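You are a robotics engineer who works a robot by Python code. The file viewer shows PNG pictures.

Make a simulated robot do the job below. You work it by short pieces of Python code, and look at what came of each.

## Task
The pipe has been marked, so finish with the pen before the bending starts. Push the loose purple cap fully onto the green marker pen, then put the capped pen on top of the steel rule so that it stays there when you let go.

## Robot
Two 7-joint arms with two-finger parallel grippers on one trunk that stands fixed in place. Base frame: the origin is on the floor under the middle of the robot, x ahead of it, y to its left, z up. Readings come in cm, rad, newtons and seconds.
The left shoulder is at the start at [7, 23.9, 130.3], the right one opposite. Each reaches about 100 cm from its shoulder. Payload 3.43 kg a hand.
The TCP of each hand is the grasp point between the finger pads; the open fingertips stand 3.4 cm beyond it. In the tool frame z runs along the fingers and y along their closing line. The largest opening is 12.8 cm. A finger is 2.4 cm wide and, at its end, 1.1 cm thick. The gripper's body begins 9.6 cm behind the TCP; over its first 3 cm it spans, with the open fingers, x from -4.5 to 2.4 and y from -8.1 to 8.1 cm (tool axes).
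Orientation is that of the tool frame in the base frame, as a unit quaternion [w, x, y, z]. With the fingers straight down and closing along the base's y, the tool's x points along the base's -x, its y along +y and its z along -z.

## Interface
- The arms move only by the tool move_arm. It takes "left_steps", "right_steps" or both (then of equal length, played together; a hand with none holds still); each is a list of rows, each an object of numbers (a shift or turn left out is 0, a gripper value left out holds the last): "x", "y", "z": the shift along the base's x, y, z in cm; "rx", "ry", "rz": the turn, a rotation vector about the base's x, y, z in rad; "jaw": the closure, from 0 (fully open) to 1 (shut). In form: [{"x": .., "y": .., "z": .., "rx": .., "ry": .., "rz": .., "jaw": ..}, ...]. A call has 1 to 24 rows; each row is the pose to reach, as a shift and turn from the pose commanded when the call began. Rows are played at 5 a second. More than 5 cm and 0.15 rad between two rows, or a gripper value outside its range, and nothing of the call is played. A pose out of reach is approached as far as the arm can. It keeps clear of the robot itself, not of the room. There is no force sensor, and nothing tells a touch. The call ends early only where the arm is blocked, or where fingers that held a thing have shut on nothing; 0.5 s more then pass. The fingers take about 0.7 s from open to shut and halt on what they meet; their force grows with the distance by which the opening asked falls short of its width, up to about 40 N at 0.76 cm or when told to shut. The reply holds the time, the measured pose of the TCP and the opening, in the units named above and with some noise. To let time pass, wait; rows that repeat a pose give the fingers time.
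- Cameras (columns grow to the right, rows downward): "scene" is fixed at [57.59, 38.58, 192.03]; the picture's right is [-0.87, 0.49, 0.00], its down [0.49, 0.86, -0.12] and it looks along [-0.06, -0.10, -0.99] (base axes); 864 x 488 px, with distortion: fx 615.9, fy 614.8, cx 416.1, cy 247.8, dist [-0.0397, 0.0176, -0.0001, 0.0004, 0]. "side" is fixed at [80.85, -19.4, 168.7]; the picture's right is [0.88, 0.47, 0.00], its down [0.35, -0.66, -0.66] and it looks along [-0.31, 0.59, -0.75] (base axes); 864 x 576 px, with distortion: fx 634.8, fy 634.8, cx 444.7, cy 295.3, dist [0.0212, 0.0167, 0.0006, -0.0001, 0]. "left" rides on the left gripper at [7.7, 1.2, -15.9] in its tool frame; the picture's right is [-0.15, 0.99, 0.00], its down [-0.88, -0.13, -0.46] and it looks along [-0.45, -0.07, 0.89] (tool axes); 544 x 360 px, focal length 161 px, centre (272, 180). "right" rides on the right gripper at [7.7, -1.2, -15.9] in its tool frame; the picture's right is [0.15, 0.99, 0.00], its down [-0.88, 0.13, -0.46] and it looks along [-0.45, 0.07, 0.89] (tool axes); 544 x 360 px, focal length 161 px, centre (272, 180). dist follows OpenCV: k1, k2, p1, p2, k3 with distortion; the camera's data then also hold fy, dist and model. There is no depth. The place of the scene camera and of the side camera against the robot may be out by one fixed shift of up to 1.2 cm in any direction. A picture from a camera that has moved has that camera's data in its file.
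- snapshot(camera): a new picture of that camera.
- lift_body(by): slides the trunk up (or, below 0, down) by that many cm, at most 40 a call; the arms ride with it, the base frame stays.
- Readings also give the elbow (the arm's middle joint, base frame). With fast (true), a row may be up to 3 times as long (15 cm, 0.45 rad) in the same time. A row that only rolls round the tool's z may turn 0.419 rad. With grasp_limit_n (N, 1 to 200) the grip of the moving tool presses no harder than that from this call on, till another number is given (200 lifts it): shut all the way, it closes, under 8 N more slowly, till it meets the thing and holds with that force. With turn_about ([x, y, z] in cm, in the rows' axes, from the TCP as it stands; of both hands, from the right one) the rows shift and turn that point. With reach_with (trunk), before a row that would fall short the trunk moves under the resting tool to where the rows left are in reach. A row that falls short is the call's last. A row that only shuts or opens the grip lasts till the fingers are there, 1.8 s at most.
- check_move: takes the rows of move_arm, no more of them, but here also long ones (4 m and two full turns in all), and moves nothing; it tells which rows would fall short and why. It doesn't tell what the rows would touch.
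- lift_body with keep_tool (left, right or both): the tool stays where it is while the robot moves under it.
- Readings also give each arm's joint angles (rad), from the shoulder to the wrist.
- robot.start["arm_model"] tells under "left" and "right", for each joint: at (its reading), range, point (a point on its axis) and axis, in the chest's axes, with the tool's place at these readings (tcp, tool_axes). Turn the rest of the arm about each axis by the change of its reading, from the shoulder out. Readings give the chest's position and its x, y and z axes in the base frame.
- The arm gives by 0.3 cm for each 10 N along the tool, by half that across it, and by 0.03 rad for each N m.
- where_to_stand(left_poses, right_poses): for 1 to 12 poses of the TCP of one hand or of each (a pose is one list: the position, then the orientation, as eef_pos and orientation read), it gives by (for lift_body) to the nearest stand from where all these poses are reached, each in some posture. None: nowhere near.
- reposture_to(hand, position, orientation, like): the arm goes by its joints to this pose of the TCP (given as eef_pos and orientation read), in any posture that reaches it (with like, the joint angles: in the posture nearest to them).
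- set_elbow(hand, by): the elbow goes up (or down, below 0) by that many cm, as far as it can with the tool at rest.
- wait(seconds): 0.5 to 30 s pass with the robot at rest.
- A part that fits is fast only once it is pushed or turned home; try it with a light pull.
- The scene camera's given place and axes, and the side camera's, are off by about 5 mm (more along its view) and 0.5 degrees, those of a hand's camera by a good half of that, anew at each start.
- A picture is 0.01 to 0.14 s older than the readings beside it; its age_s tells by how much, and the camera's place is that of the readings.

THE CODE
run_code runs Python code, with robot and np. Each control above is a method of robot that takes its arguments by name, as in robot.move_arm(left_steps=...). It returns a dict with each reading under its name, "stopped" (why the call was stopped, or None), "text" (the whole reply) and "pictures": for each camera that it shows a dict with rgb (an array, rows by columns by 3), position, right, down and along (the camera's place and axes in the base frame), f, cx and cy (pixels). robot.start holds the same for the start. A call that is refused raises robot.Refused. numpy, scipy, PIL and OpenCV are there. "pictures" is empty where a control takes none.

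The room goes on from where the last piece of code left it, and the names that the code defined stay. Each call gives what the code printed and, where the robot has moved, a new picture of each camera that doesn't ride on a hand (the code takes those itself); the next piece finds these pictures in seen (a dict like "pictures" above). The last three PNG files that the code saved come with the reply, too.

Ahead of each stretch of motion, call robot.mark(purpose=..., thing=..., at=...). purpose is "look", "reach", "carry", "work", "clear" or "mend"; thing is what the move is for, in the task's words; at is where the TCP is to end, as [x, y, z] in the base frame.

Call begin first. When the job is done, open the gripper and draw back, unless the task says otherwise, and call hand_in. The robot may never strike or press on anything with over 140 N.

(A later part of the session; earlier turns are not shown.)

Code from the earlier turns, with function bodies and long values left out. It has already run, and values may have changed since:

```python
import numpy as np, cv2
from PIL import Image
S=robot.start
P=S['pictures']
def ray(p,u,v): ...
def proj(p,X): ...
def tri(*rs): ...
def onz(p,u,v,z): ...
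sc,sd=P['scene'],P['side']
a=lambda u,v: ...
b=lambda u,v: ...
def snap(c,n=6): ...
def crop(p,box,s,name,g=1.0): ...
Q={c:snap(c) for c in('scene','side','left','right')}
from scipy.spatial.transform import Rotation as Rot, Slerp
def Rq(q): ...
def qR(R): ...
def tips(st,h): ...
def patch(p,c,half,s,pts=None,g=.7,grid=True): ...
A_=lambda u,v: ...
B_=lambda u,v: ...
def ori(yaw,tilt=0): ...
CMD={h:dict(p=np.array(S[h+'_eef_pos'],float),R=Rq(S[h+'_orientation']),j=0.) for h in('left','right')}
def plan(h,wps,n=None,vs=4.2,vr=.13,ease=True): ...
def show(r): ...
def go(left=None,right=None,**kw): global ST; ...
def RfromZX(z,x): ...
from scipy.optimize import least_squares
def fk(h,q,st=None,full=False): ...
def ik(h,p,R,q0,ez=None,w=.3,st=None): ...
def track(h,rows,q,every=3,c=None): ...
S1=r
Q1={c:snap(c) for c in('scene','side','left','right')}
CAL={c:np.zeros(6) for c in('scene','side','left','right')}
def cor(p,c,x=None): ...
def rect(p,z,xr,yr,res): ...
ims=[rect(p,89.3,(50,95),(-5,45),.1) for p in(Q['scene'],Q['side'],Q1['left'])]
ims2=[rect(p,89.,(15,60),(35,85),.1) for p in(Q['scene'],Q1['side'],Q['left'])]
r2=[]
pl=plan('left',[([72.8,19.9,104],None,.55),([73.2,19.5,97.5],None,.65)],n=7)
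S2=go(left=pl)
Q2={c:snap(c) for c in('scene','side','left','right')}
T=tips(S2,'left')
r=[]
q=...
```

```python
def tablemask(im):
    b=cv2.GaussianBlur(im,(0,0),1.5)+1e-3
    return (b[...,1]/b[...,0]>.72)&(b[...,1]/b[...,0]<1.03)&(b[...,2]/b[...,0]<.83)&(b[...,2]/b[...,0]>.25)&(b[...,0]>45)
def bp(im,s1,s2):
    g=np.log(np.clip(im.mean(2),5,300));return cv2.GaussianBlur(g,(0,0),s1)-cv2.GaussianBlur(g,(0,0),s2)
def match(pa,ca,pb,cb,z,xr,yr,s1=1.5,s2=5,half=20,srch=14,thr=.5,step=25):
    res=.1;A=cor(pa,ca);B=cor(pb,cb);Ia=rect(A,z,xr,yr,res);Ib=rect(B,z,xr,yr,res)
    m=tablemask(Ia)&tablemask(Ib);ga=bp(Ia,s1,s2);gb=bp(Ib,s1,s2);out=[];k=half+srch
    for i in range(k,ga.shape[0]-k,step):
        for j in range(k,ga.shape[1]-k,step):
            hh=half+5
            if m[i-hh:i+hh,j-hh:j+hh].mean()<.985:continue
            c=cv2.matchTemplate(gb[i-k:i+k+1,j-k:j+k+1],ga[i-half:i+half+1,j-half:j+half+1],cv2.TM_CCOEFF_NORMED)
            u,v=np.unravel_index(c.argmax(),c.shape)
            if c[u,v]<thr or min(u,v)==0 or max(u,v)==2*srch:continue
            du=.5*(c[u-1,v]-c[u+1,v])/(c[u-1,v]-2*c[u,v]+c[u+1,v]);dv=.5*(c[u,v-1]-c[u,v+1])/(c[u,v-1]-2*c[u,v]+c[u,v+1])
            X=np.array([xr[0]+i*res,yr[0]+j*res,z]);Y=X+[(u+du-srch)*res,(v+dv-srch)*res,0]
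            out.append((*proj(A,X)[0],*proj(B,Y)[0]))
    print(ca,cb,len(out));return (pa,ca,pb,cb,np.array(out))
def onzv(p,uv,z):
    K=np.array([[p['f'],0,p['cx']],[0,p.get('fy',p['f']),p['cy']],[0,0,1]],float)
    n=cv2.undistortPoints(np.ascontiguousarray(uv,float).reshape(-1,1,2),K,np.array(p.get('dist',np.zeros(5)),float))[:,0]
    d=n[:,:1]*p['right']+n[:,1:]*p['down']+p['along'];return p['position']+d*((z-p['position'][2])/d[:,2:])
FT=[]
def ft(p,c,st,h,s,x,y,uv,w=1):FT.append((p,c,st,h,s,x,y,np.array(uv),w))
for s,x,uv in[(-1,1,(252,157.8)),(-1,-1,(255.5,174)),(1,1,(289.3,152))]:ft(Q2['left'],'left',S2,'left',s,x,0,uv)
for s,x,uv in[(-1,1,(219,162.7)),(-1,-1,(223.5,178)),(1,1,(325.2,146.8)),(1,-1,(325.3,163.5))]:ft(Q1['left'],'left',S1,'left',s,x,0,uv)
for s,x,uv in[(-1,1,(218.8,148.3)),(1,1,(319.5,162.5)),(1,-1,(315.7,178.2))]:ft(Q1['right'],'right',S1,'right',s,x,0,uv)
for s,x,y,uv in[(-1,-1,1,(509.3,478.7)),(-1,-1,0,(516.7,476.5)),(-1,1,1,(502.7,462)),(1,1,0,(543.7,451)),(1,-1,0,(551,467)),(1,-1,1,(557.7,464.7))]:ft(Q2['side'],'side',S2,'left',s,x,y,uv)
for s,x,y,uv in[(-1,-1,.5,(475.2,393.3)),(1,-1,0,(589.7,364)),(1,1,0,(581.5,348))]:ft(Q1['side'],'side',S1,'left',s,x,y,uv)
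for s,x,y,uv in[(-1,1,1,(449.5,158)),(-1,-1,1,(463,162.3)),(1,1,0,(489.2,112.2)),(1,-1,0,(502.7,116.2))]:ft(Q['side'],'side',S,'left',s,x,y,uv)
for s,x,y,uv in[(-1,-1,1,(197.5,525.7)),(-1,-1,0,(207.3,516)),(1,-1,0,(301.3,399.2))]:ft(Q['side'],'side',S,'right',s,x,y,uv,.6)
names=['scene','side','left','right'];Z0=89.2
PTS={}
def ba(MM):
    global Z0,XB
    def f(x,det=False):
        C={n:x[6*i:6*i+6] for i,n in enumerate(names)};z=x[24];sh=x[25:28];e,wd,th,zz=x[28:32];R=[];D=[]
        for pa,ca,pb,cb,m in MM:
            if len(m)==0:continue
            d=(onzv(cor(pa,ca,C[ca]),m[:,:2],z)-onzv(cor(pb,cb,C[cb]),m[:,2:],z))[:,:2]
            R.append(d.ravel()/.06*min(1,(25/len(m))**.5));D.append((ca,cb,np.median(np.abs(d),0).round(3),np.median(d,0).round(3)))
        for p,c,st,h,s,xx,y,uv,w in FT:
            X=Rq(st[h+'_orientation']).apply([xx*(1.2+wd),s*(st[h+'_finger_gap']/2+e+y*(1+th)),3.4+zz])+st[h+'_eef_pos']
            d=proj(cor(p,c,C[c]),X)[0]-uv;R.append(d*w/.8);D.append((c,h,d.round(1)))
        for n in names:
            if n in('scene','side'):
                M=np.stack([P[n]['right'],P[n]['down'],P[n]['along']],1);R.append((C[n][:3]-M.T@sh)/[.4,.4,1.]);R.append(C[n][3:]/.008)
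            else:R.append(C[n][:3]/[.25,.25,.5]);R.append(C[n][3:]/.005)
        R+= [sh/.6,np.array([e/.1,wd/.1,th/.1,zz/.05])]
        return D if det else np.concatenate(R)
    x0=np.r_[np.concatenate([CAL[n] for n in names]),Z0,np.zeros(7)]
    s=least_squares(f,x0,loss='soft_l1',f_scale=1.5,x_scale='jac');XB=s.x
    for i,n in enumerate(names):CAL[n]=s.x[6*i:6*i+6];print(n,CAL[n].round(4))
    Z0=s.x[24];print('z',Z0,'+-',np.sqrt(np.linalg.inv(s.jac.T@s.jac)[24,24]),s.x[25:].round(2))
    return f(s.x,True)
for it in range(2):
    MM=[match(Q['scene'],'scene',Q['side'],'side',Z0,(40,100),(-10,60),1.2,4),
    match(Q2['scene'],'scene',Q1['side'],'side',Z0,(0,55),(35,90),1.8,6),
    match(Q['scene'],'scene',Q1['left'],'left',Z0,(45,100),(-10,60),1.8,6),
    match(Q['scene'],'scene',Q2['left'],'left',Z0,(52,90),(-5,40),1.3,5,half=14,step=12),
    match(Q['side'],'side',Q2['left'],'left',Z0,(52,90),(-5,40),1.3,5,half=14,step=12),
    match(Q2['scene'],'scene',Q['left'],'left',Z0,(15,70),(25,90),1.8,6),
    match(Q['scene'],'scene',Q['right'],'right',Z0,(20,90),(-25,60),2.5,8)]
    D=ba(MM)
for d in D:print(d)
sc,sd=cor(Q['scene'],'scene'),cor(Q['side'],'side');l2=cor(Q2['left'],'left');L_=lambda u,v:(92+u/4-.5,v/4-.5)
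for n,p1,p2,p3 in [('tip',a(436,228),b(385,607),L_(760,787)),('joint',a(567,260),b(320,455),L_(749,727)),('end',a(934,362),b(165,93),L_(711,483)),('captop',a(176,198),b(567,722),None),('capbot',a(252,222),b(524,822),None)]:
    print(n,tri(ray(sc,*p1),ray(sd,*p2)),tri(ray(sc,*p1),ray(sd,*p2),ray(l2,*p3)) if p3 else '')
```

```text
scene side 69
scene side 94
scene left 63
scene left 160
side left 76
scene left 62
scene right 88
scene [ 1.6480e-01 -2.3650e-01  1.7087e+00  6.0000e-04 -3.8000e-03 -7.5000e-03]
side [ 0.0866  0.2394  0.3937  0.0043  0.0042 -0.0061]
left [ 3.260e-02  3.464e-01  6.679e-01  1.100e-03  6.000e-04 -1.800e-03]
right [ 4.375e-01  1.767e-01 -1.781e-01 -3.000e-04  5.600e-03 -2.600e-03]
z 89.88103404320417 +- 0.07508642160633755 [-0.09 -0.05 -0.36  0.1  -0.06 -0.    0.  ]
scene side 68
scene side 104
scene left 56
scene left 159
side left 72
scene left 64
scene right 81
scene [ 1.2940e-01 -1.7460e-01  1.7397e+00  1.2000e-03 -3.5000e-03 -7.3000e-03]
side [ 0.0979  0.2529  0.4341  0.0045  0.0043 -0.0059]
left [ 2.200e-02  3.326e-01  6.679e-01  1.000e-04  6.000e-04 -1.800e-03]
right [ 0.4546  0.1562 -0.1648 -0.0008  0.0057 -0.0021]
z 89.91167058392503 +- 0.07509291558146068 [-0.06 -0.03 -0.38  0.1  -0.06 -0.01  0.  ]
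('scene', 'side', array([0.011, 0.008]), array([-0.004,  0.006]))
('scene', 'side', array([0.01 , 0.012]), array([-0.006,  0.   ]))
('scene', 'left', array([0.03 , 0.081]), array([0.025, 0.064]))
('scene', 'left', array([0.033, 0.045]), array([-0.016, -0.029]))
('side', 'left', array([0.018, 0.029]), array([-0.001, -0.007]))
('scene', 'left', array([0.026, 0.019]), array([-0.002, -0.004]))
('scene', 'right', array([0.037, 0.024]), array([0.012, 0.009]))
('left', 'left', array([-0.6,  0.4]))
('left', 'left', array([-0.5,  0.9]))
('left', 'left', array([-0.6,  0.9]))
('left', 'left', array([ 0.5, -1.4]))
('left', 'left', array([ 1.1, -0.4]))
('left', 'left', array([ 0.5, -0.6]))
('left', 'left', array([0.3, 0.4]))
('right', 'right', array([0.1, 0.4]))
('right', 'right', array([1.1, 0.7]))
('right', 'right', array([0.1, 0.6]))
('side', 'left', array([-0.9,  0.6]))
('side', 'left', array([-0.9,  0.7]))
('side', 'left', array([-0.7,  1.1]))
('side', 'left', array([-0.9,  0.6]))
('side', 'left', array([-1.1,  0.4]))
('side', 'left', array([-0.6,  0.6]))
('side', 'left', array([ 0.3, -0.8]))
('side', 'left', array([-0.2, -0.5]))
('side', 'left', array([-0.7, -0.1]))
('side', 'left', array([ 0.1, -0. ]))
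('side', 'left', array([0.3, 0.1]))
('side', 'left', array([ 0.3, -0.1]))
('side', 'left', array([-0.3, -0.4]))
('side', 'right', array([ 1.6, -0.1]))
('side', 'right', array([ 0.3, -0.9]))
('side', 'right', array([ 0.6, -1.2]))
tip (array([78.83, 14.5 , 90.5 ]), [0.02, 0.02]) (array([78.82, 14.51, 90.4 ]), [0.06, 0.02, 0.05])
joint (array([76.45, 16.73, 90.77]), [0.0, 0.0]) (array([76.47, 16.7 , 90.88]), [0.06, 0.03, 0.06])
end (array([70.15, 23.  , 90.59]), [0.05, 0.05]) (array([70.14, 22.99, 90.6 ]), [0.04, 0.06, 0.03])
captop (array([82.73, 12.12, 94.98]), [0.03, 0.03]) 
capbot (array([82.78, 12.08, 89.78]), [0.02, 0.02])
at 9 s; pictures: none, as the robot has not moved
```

```python
print({k:v for k,v in robot.snapshot(camera='left').items() if k!='pictures'})
def camM(p):
    M=np.stack([p['right'],p['down'],p['along']],1);U,_,V=np.linalg.svd(M);return Rot.from_matrix(U@V)
HE={}
for h in('left','right'):
    ts=[];Rs=[]
    for st,q in((S,Q),(S1,Q1),(S2,Q2)):
        R=Rq(st[h+'_orientation']);ts.append(R.inv().apply(q[h]['position']-st[h+'_eef_pos']));Rs.append(R.inv()*camM(q[h]))
    print(h,np.round(ts,2));HE[h]=(np.mean(ts,0),Rot.concatenate(Rs).mean())
def tool(q,h):
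    R=camM(q[h])*HE[h][1].inv();return q[h]['position']-R.apply(HE[h][0]),R
p,R=tool(Q2,'left');off=p-CMD['left']['p'];print('offset',off)
tgt=np.array([73.55,19.64,93.48])
robot.mark(purpose='reach',thing='green marker pen',at=tgt.tolist())
rows,end=plan('left',[(tgt-off,ori(-44.5),.76)],n=4)
rows.append(dict(rows[-1],jaw=1.));end['j']=1.
S3=go(left=(rows,end));Q3={c:snap(c) for c in('side','left')}
print(tool(Q3,'left')[0])
Image.fromarray(np.hstack([crop(Q3['left'],(212,100,332,230),6,None,.8),crop(Q3['side'],(480,446,600,576),6,None,.8)])).save('a.png')
```

```text
{'stopped': None, 'text': 'taken', 'taken': ''}
left [[  7.77   1.15 -16.  ]
 [  7.76   1.   -15.81]
 [  7.91   1.24 -15.77]]
right [[  7.8   -1.37 -15.89]
 [  7.7   -1.43 -15.86]
 [  7.73  -1.31 -15.94]]
offset [-0.01945929 -0.05023309  0.06414755]
stopped None t 10.7 chest [0.58, 0.07, 130.17]
left [73.48, 19.6, 93.46] cmd [73.57 19.69 93.42] rot err [-0.005 -0.002 -0.003] gap 1.0 elbow [46.62, 39.42, 124.09] [1.429, 0.449, -1.672, 1.18, 1.513, -1.367, -0.037]
right [52.21, -2.45, 119.49] cmd [ 52.3   -2.46 119.43] rot err [ 0.     0.002 -0.   ] gap 12.79 elbow [44.53, -35.42, 147.68] [2.028, 0.344, -1.787, 1.873, -1.176, 1.401, -1.693]
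[73.64630872 19.65334174 93.55002725]
at 11 s; pictures: scene, side, a.png
```

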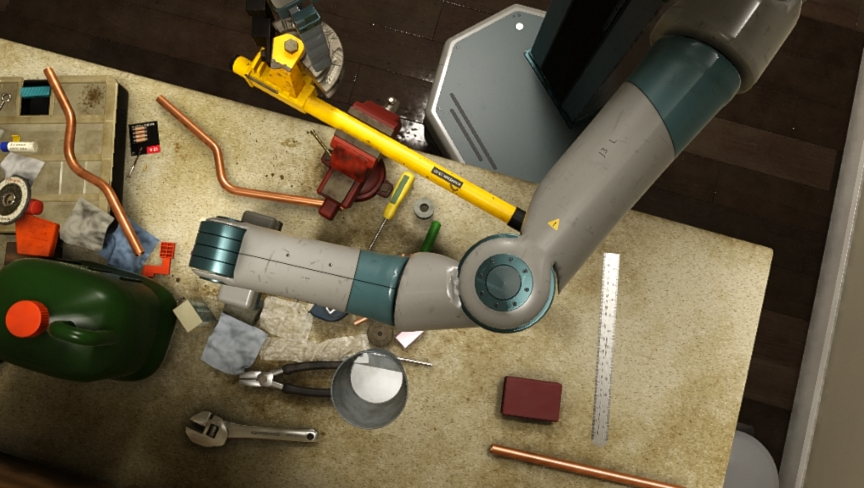

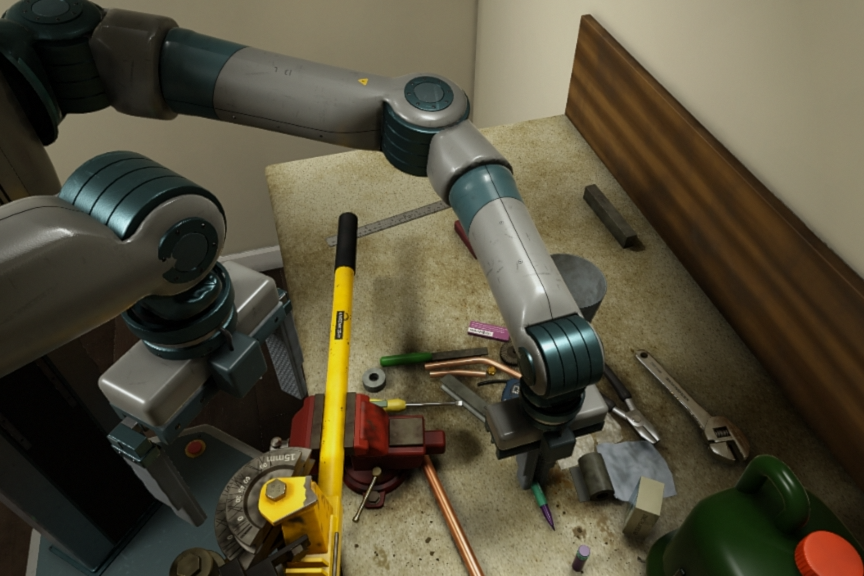

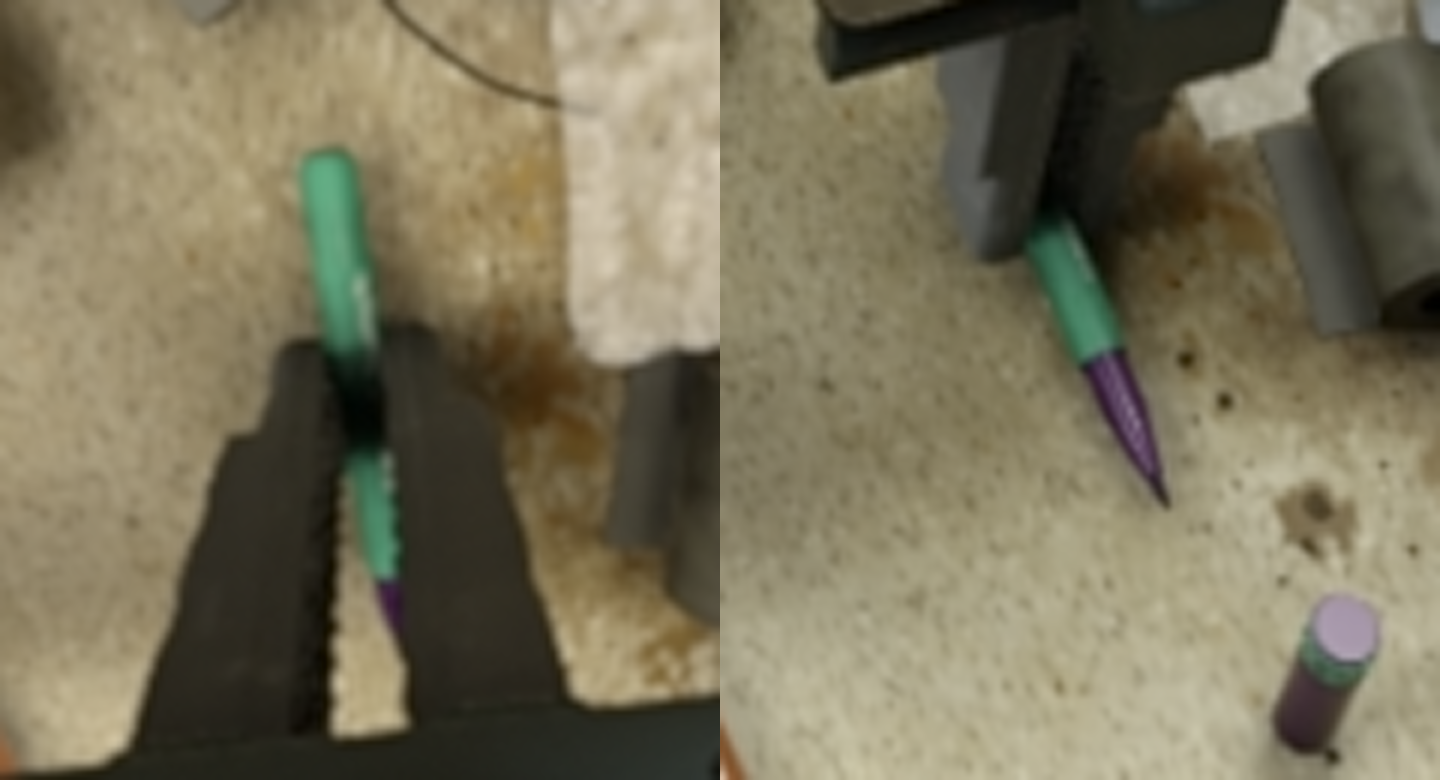

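```python
pM=np.array([68.5,21.0,114.0])
robot.mark(purpose='carry',thing='green marker pen',at=pM.tolist())
c=CMD['left']['p']
pl=plan('left',[(c+[-.2,.1,4],None,None),(pM,None,None)],n=8)
S4=go(left=pl);Q4={c:snap(c) for c in('scene','side','left','right')}
Image.fromarray(np.hstack([crop(Q4['left'],(212,100,332,230),6,None,.8),patch(Q4['side'],proj(cor(Q4['side'],'side'),pM+[2,-2,-3])[0],65,6)])).save('a.png')
crop(Q4['right'],(190,90,370,230),7,'b.png',.8)
r1=cor(Q['right'],'right')
print('stop',tri(ray(sc,236,64),ray(r1,233,176)),'bolt',tri(ray(sc,291,46),ray(sd,275,489),ray(r1,266,163)))
capxy=np.array([82.75,12.1]);d=np.array([np.cos(np.radians(-44.5)),np.sin(np.radians(-44.5)),0]);nn=np.array([-d[1],d[0],0])
for yaw,th in((36,40),(40,40),(44,40)):
    Rg=ori(yaw,th);G=np.r_[capxy,93.0]-2.1*Rg.apply([0,0,1])
    pr=plan('right',[([70,4,116],ori(yaw*.6,th*.6),.4),(G+[-2,-1.5,14],Rg,.6),(G+[-.5,-.4,5.5],None,.68)])
    print(yaw,th,robot.check_move(right_steps=pr[0])['text'])
    pr=plan('right',[([70,4,116],ori(yaw*.6,th*.6),.4),(G+[-2,-1.5,14],Rg,.6),(G+[-.5,-.4,5.5],None,.68),(G,None,None)])
    print(robot.check_move(right_steps=pr[0])['text']);qg=track('right',pr[0],np.array(S4['right_joint angles']),4)
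```

```text
stopped None t 12.8 chest [0.55, 0.09, 130.26]
left [68.65, 20.94, 114.09] cmd [ 68.5  21.  114. ] rot err [-0.003  0.003 -0.003] gap 1.0 elbow [44.41, 44.74, 135.14] [1.705, 0.579, -1.587, 1.457, 1.676, -1.641, 0.101]
right [52.22, -2.44, 119.49] cmd [ 52.3   -2.46 119.43] rot err [ 0.     0.002 -0.   ] gap 12.79 elbow [44.65, -35.44, 147.95] [2.026, 0.344, -1.789, 1.873, -1.176, 1.4, -1.695]
stop (array([62.76, -9.94, 99.87]), [0.22, 0.22]) bolt (array([ 54.28,  -2.82, 110.22]), [0.03, 0.06, 0.07])
36 40 every row is in reach
every row is in reach
0 [ 53.   -2.3 119.4] [ 2.02  0.33 -1.79  1.84 -1.19  1.4  -1.72] 0.0 el [ 45. -35. 147.] wr [ 53.  -2. 143.]
4 [ 65.4   2.  117.5] [ 1.94  0.25 -1.83  1.62 -1.48  1.24 -2.04] 0.0 el [ 47. -32. 145.] wr [ 59.  -0. 140.]
8 [ 78.2   8.8 110.9] [ 1.74  0.15 -1.86  1.32 -1.77  0.85 -2.38] 0.0 el [ 50. -27. 136.] wr [ 67.   1. 130.]
12 [81.5 11.1 97.2] [ 1.5   0.05 -1.92  1.08 -1.91  0.62 -2.46] 0.0 el [ 50. -23. 126.] wr [ 69.   2. 115.]
14 [81.7 11.3 94.6] [ 1.46  0.03 -1.93  1.03 -1.92  0.59 -2.48] 0.0 el [ 50. -22. 124.] wr [ 69.   2. 113.]
40 40 every row is in reach
every row is in reach
0 [ 53.   -2.3 119.4] [ 2.02  0.33 -1.79  1.84 -1.19  1.4  -1.72] 0.0 el [ 45. -35. 147.] wr [ 53.  -2. 143.]
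4 [ 65.4   2.  117.5] [ 1.93  0.25 -1.82  1.63 -1.48  1.24 -2.08] 0.0 el [ 47. -32. 144.] wr [ 59.  -0. 140.]
8 [ 78.2   8.7 110.9] [ 1.72  0.16 -1.84  1.31 -1.73  0.84 -2.48] 0.0 el [ 50. -28. 136.] wr [ 67.   0. 130.]
12 [81.5 11.1 97.2] [ 1.49  0.07 -1.88  1.07 -1.83  0.6  -2.62] 0.0 el [ 50. -24. 126.] wr [ 70.   1. 115.]
14 [81.7 11.2 94.6] [ 1.44  0.05 -1.89  1.01 -1.84  0.57 -2.65] 0.0 el [ 50. -23. 124.] wr [ 70.   1. 113.]
44 40 every row is in reach
every row is in reach
0 [ 52.9  -2.3 119.4] [ 2.02  0.33 -1.79  1.84 -1.19  1.4  -1.72] 0.0 el [ 45. -35. 147.] wr [ 53.  -2. 143.]
4 [ 65.    1.8 117.6] [ 1.93  0.26 -1.81  1.63 -1.47  1.24 -2.1 ] 0.0 el [ 47. -32. 144.] wr [ 59.  -1. 140.]
8 [ 78.    8.5 111.2] [ 1.71  0.18 -1.81  1.31 -1.69  0.84 -2.58] 0.0 el [ 50. -29. 135.] wr [ 67.  -0. 130.]
12 [81.6 11.  97.3] [ 1.47  0.08 -1.84  1.04 -1.75  0.6  -2.8 ] 0.0 el [ 50. -24. 125.] wr [ 71.   0. 115.]
14 [81.8 11.2 94.6] [ 1.42  0.06 -1.85  0.99 -1.75  0.57 -2.83] 0.0 el [ 49. -23. 123.] wr [ 71.   1. 113.]
at 13 s; pictures: scene, side, a.png, b.png
```

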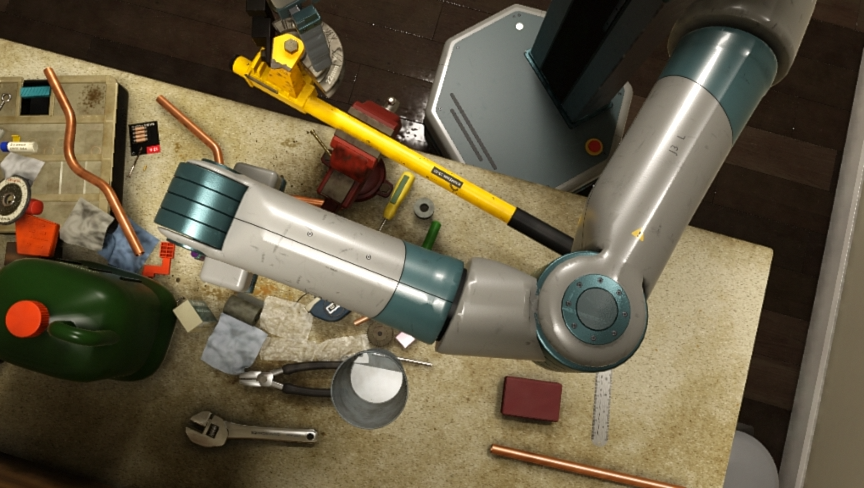

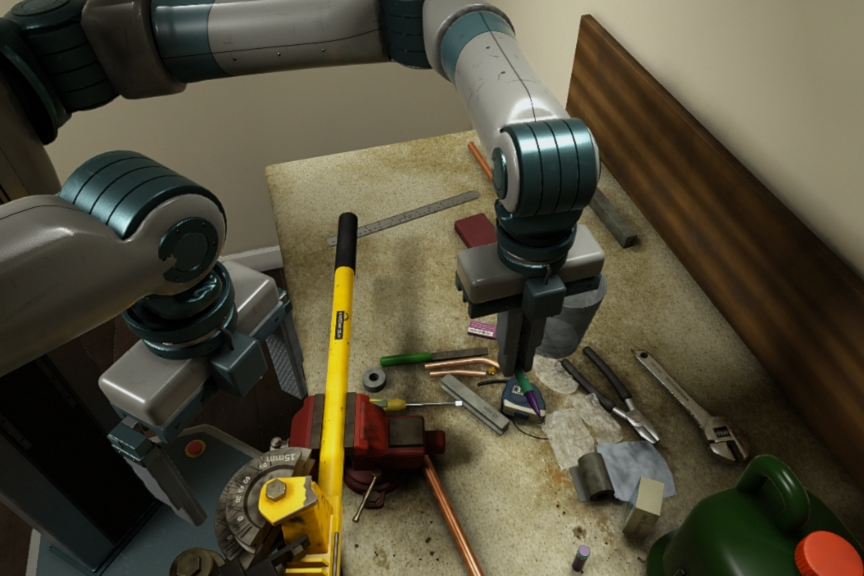

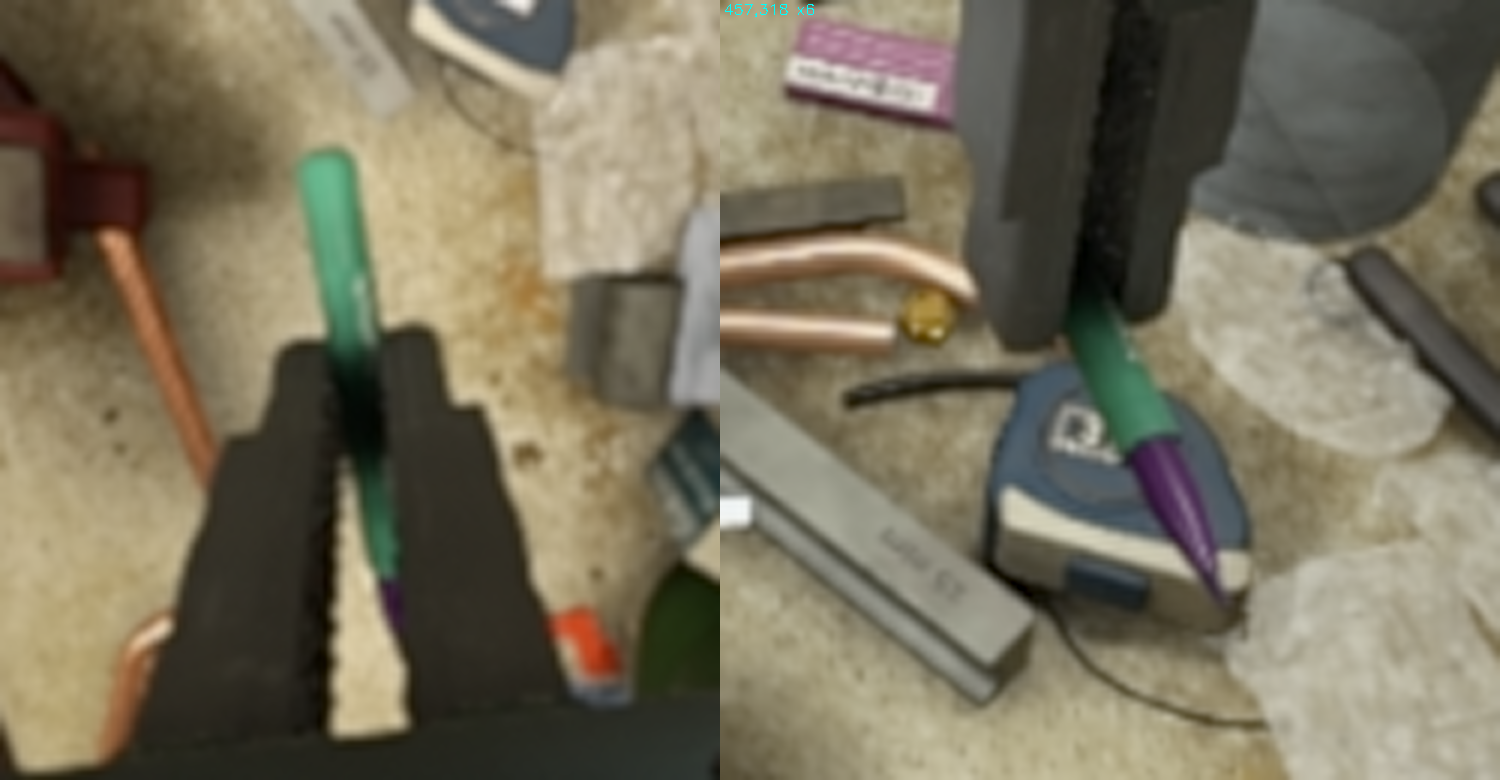

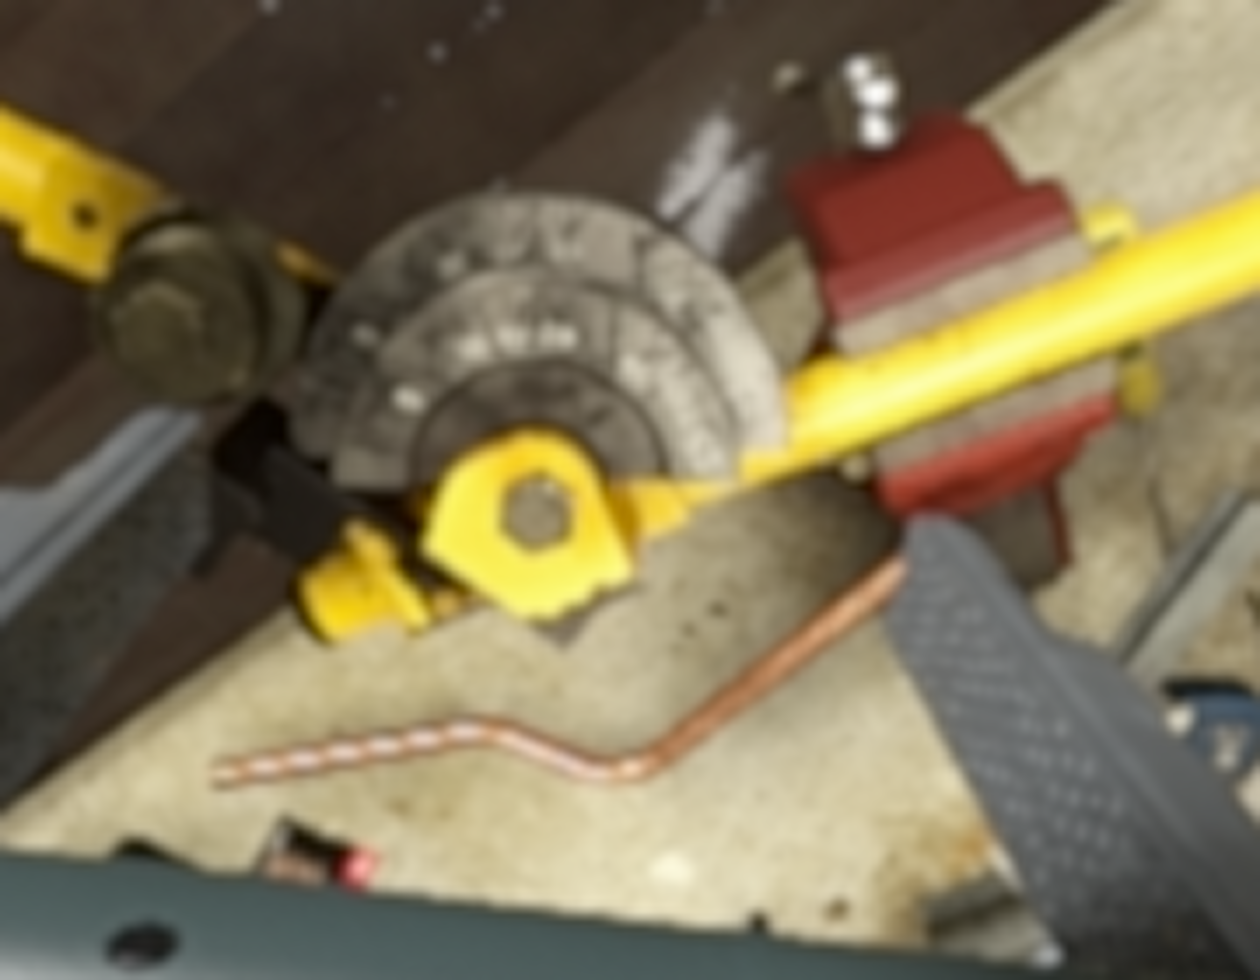

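```python
from scipy.spatial import cKDTree
def boxp(x,y,z,s=.8):
    g=[np.linspace(a,b,max(2,int((b-a)/s)+1)) for a,b in(x,y,z)];return np.stack(np.meshgrid(*g),-1).reshape(-1,3)
def hand(gap,h):
    g=gap/2;cy=1.2 if h=='left' else -1.2
    w=boxp((-6.5,6.5),(-6.5,6.5),(-30,-17));w=w[np.hypot(w[:,0],w[:,1])<5.8]
    return np.vstack([boxp((-1.2,1.2),(g,g+1.1),(0,3.4)),boxp((-1.2,1.2),(-g-1.1,-g),(0,3.4)),boxp((-1.3,1.3),(g,g+2.2),(-9.6,0)),boxp((-1.3,1.3),(-g-2.2,-g),(-9.6,0)),boxp((-2.8,2.8),(-8.3,8.3),(-16.5,-9.6)),boxp((-5.5,-2),(-2,2),(-15,-9.6)),boxp((3,10.5),(cy-2.5,cy+2.5),(-19.5,-14.5)),w])
LH=CMD['left']['R'].apply(np.vstack([hand(1,'left'),boxp((-7.5,5),(-.5,.5),(2.4,3.4),.5)]))+CMD['left']['p']
BEN=np.vstack([boxp((44,58.5),(-16,4),(98,111)),boxp((56,64),(-12,-3),(98,104)),boxp((44,57),(5,22),(90,103)),boxp((55,63),(12,20),(90,97))])
tL,tB=cKDTree(LH),cKDTree(BEN)
def clear(rows):
    c=CMD['right'];o=[]
    for r in rows:
        X=(Rot.from_rotvec([r['rx'],r['ry'],r['rz']])*c['R']).apply(hand(max(1.2,12.8*(1-r['jaw'])),'right'))+c['p']+[r['x'],r['y'],r['z']]
        o.append((round(tL.query(X)[0].min(),1),round(tB.query(X)[0].min(),1)))
    print([tuple(map(float,x)) for x in o])
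for yaw in(40,43):
    Rg=ori(yaw,40);G=np.r_[capxy,93.0]-2.1*Rg.apply([0,0,1])
    pr=plan('right',[([71,-1,116],ori(yaw*.55,22),.45),(G+[-2.2,-5,13],Rg,.65),(G+[-.8,-.7,5.5],None,.68),(G,None,None)],n=20)
    clear(pr[0]);print(robot.check_move(right_steps=pr[0])['text']);qg=track('right',pr[0],np.array(S4['right_joint angles']),4)
```

```text
[(11.7, 5.0), (11.0, 5.0), (9.9, 4.8), (8.7, 4.4), (7.6, 4.5), (7.0, 5.9), (6.9, 8.0), (7.1, 9.7), (7.4, 11.2), (7.4, 10.9), (7.2, 8.6), (6.9, 7.1), (6.7, 6.5), (5.6, 5.7), (2.9, 4.7), (1.9, 3.8), (3.0, 2.6), (3.9, 2.0), (4.5, 2.1), (4.7, 2.2)]
every row is in reach
0 [ 52.7  -2.5 119.4] [ 2.02  0.33 -1.79  1.84 -1.19  1.4  -1.72] 0.0 el [ 45. -35. 147.] wr [ 53.  -2. 143.]
4 [ 62.2  -2.1 118.5] [ 1.96  0.32 -1.81  1.68 -1.37  1.33 -2.  ] 0.0 el [ 46. -35. 145.] wr [ 58.  -3. 142.]
8 [ 72.3  -0.6 115.4] [ 1.86  0.31 -1.84  1.53 -1.6   1.11 -2.31] 0.0 el [ 47. -34. 141.] wr [ 64.  -5. 137.]
12 [ 79.4   5.9 108. ] [ 1.66  0.24 -1.84  1.34 -1.8   0.74 -2.55] 0.0 el [ 49. -31. 133.] wr [ 68.  -4. 126.]
16 [81.2 10.9 98. ] [ 1.49  0.08 -1.87  1.09 -1.85  0.62 -2.61] 0.0 el [ 50. -24. 126.] wr [ 70.   1. 116.]
19 [81.7 11.2 94.6] [ 1.44  0.05 -1.88  1.01 -1.85  0.58 -2.65] 0.0 el [ 50. -23. 124.] wr [ 70.   1. 113.]
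[(11.7, 5.0), (11.0, 5.0), (9.9, 4.8), (8.7, 4.4), (7.6, 4.5), (7.1, 6.0), (7.0, 8.0), (7.1, 9.7), (7.5, 11.1), (7.6, 10.9), (7.5, 8.8), (7.3, 7.5), (6.8, 7.0), (6.1, 6.4), (3.4, 4.8), (2.3, 3.8), (3.3, 2.6), (4.2, 1.9), (4.8, 2.1), (5.1, 2.2)]
every row is in reach
0 [ 52.8  -2.5 119.4] [ 2.02  0.33 -1.79  1.84 -1.19  1.4  -1.72] 0.0 el [ 45. -35. 147.] wr [ 53.  -2. 143.]
4 [ 62.3  -2.1 118.5] [ 1.96  0.32 -1.81  1.68 -1.37  1.33 -2.02] 0.0 el [ 46. -35. 145.] wr [ 58.  -3. 142.]
8 [ 72.5  -0.5 115.3] [ 1.85  0.31 -1.83  1.53 -1.59  1.1  -2.35] 0.0 el [ 47. -34. 141.] wr [ 64.  -5. 137.]
12 [ 79.4   5.8 108.1] [ 1.65  0.25 -1.81  1.33 -1.75  0.74 -2.66] 0.0 el [ 49. -31. 133.] wr [ 68.  -4. 126.]
16 [81.3 10.9 98. ] [ 1.48  0.09 -1.84  1.08 -1.79  0.62 -2.73] 0.0 el [ 50. -25. 125.] wr [ 70.   1. 116.]
19 [81.8 11.2 94.6] [ 1.42  0.06 -1.85  0.99 -1.78  0.58 -2.78] 0.0 el [ 49. -23. 123.] wr [ 71.   1. 113.]
at 13 s; pictures: scene, side
```

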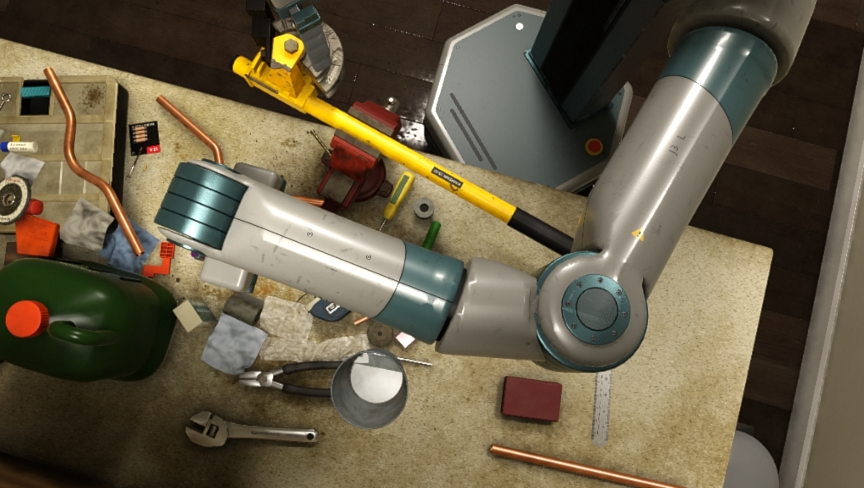

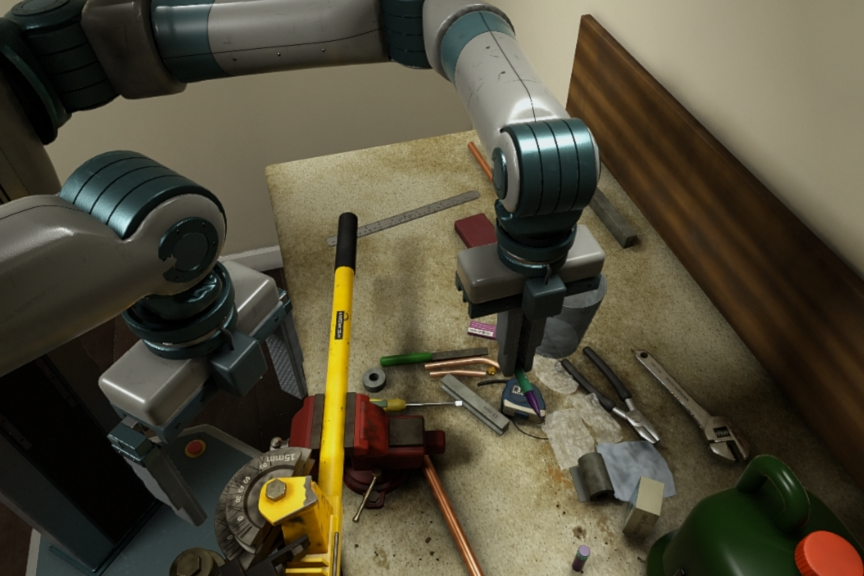

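```python
yaw=42;Rg=ori(yaw,40);G=np.r_[capxy,93.0]-2.1*Rg.apply([0,0,1])
robot.mark(purpose='reach',thing='purple cap',at=G.tolist())
pr=plan('right',[([71,-1,116],ori(yaw*.55,22),.45),(G+[-2.2,-5,13],Rg,.65),(G+[-.9,-1.4,5.2],None,.68)],n=14)
clear(pr[0]);S5=go(right=pr);Q5={c:snap(c) for c in('scene','side','left','right')}
X=np.array([[*capxy,z] for z in(89.92,95.0)]);r=[]
for c in('right','side','left'):
    q=proj(cor(Q5[c],c),X);r.append(patch(Q5[c],q.mean(0),25,10,q))
Image.fromarray(np.hstack(r)).save('a.png');crop(Q5['right'],(0,0,544,360),2,'b.png',.8)
print(tool(Q5,'right')[0]-CMD['right']['p'],(tool(Q5,'right')[1]*Rg.inv()).as_rotvec())
```

```text
[(11.5, 5.0), (10.3, 4.8), (8.6, 4.4), (7.4, 4.8), (7.0, 7.0), (7.1, 9.4), (7.5, 11.2), (7.5, 10.2), (7.2, 7.8), (6.8, 7.0), (5.9, 6.1), (3.5, 4.2), (2.8, 3.3), (2.9, 3.0)]
stopped None t 17.0 chest [0.62, 0.07, 130.27]
left [68.66, 20.97, 114.08] cmd [ 68.5  21.  114. ] rot err [-0.003  0.003 -0.003] gap 1.0 elbow [44.41, 44.74, 135.14] [1.705, 0.579, -1.587, 1.461, 1.676, -1.641, 0.103]
right [80.76, 9.7, 99.94] cmd [80.85  9.8  99.81] rot err [0.006 0.003 0.003] gap 4.12 elbow [49.9, -27.35, 126.71] [1.51, 0.15, -1.819, 1.189, -1.85, 0.654, -2.648]
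[-0.30221807 -0.15334912  0.02536305] [9.59713277e-05 4.24271423e-03 4.93323932e-03]
at 17 s; pictures: scene, side, a.png, b.png
```

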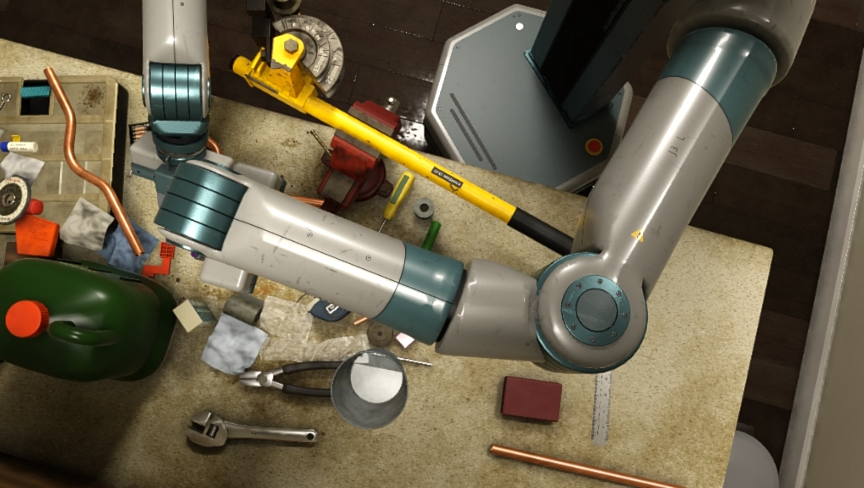

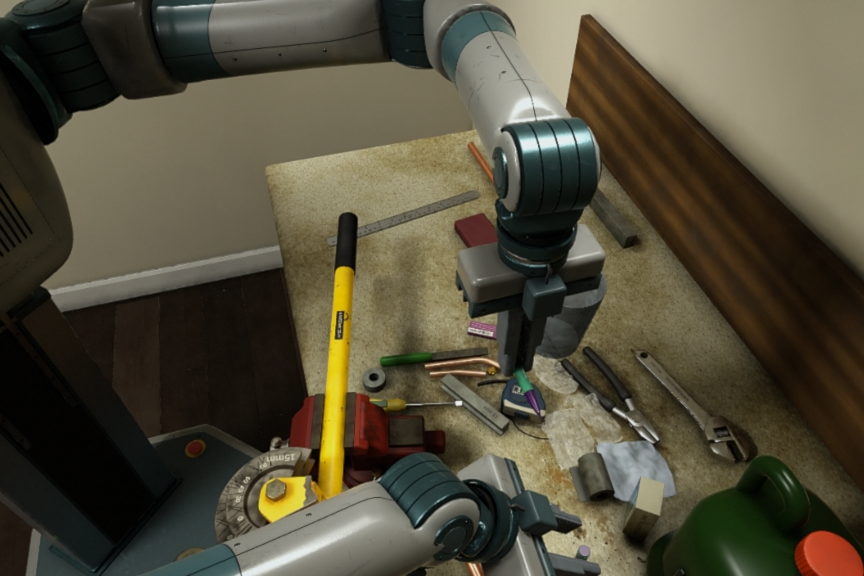

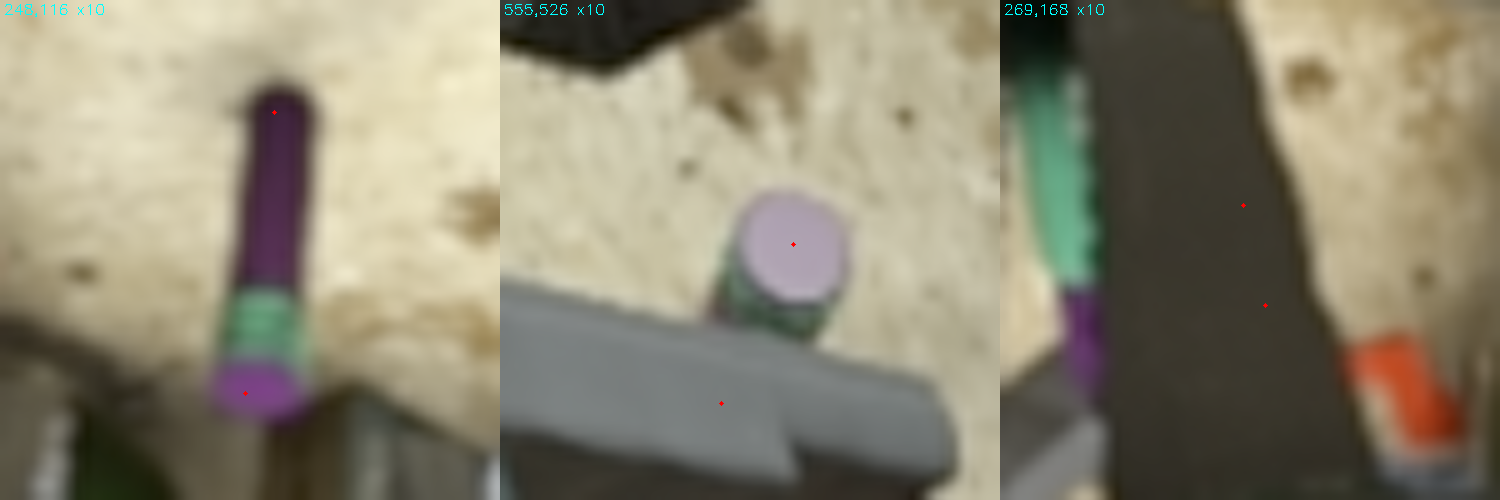

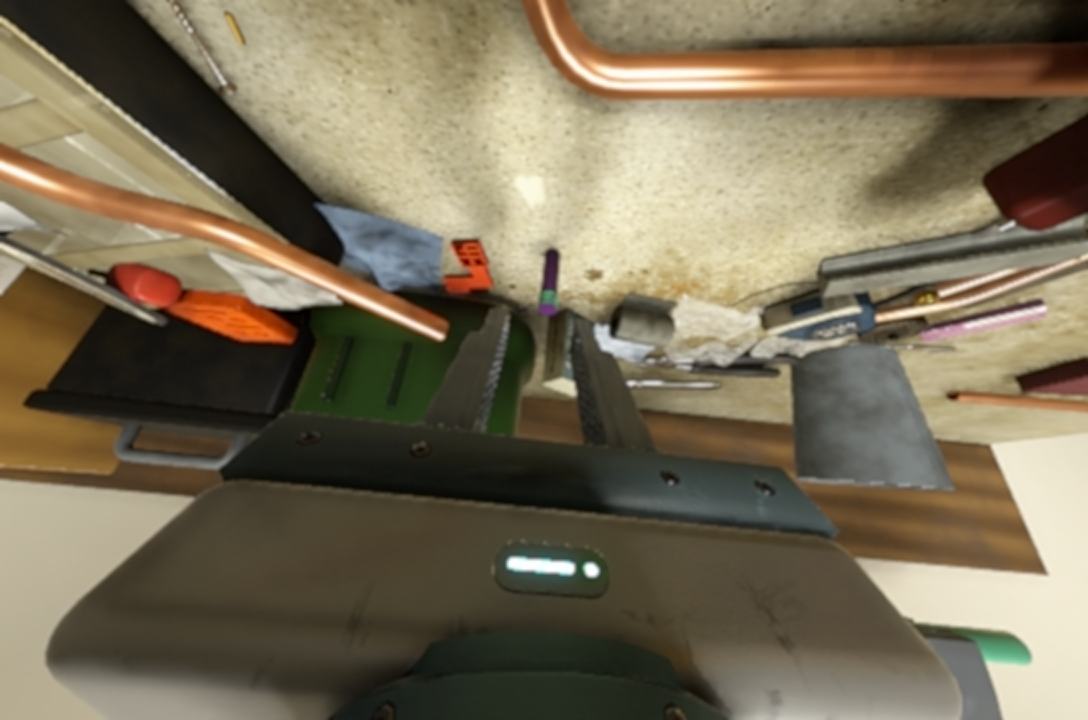

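```python
T=tips(S5,'right');r=[]
for c in('side','right'):
    for s in(-1,1):
        q=proj(cor(Q5[c],c),T[s]);r.append(patch(Q5[c],q.mean(0),18,10,q))
Image.fromarray(np.hstack(r)).save('a.png')
m=match(Q['scene'],'scene',Q5['right'],'right',Z0,(55,92),(-15,30),1.3,5,half=14,step=12)[4]
def f(x):
    return np.r_[((proj(cor(Q5['right'],'right',x),onzv(sc,m[:,:2],Z0))-m[:,2:])/.3).ravel(),(x-CAL['right'])/[.3,.3,.3,.01,.01,.01]]
s=least_squares(f,CAL['right'],loss='soft_l1');print(s.x.round(4),CAL['right'].round(4),np.median(np.abs(s.fun))*.3);x5=s.x
r5=cor(Q5['right'],'right',x5);print(proj(r5,X), 'obs',(248+28.3-.5,116+11-.5),(248+25.8-.5,116+39-.5))
print('pipe end',tri(ray(sc,140,254),ray(r5,222,165)))
print([robot.snapshot(camera='right')['pictures']['right']['position'] for i in range(4)])
```

```text
scene right 160
[ 0.3339  0.0749 -0.0147 -0.0051  0.0028  0.0012] [ 0.4546  0.1562 -0.1648 -0.0008  0.0057 -0.0021] 0.07545816911328984
[[276.06265753 126.16576698]
 [273.30085696 154.55797915]] obs (275.8, 126.5) (273.3, 154.5)
pipe end (array([89.87,  8.53, 96.28]), [0.08, 0.08])
[array([ 69.55,  -2.24, 107.08]), array([ 69.55,  -2.24, 107.08]), array([ 69.55,  -2.24, 107.08]), array([ 69.55,  -2.24, 107.08])]
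at 17 s; pictures: a.png
```

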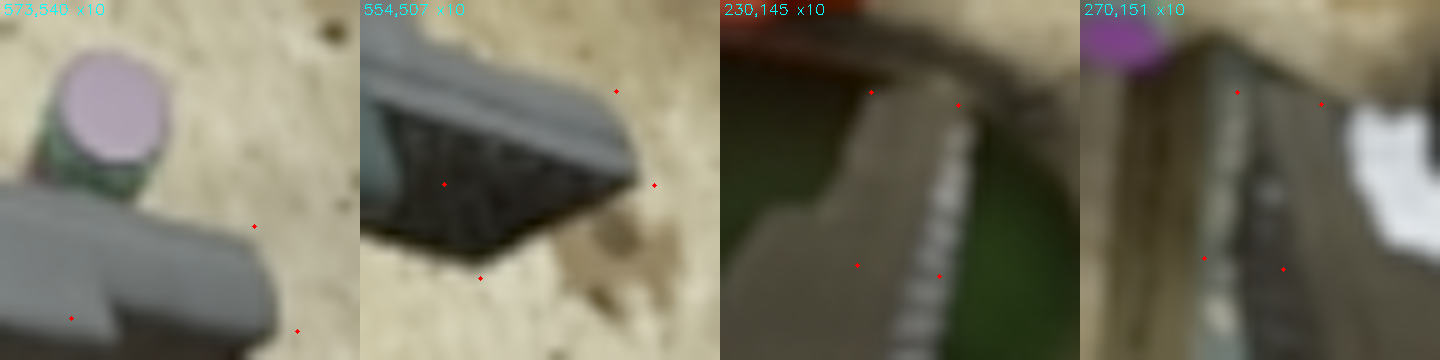

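```python
offR=np.array([-.18,-.05,.08])
robot.mark(purpose='reach',thing='purple cap',at=G.tolist())
rows,end=plan('right',[(G-offR+[-.3,-.3,2.5],None,.70),(G-offR,None,.78)],n=5)
rows.append(dict(rows[-1],jaw=1.));end['j']=1.
S6=go(right=(rows,end));Q6={c:snap(c) for c in('side','left','right')}
r=[]
for c in('right','side'):
    q=proj(cor(Q6[c],c),X);r.append(patch(Q6[c],q.mean(0),35,10,q))
Image.fromarray(np.hstack(r)).save('a.png')
print(tool(Q6,'right')[0],G)
```

```text
stopped None t 19.0 chest [0.62, 0.08, 130.27]
left [68.66, 20.99, 114.08] cmd [ 68.5  21.  114. ] rot err [-0.003  0.003 -0.003] gap 1.0 elbow [44.41, 44.74, 135.14] [1.705, 0.579, -1.587, 1.461, 1.676, -1.641, 0.103]
right [81.79, 11.04, 94.67] cmd [81.93 11.25 94.53] rot err [-0.002  0.002  0.006] gap 1.18 elbow [49.6, -24.16, 123.51] [1.426, 0.075, -1.829, 1.035, -1.838, 0.6, -2.73]
[81.70125597 11.16232286 94.63991338] [81.746863   11.19677139 94.60869333]
at 19 s; pictures: scene, side, a.png
```

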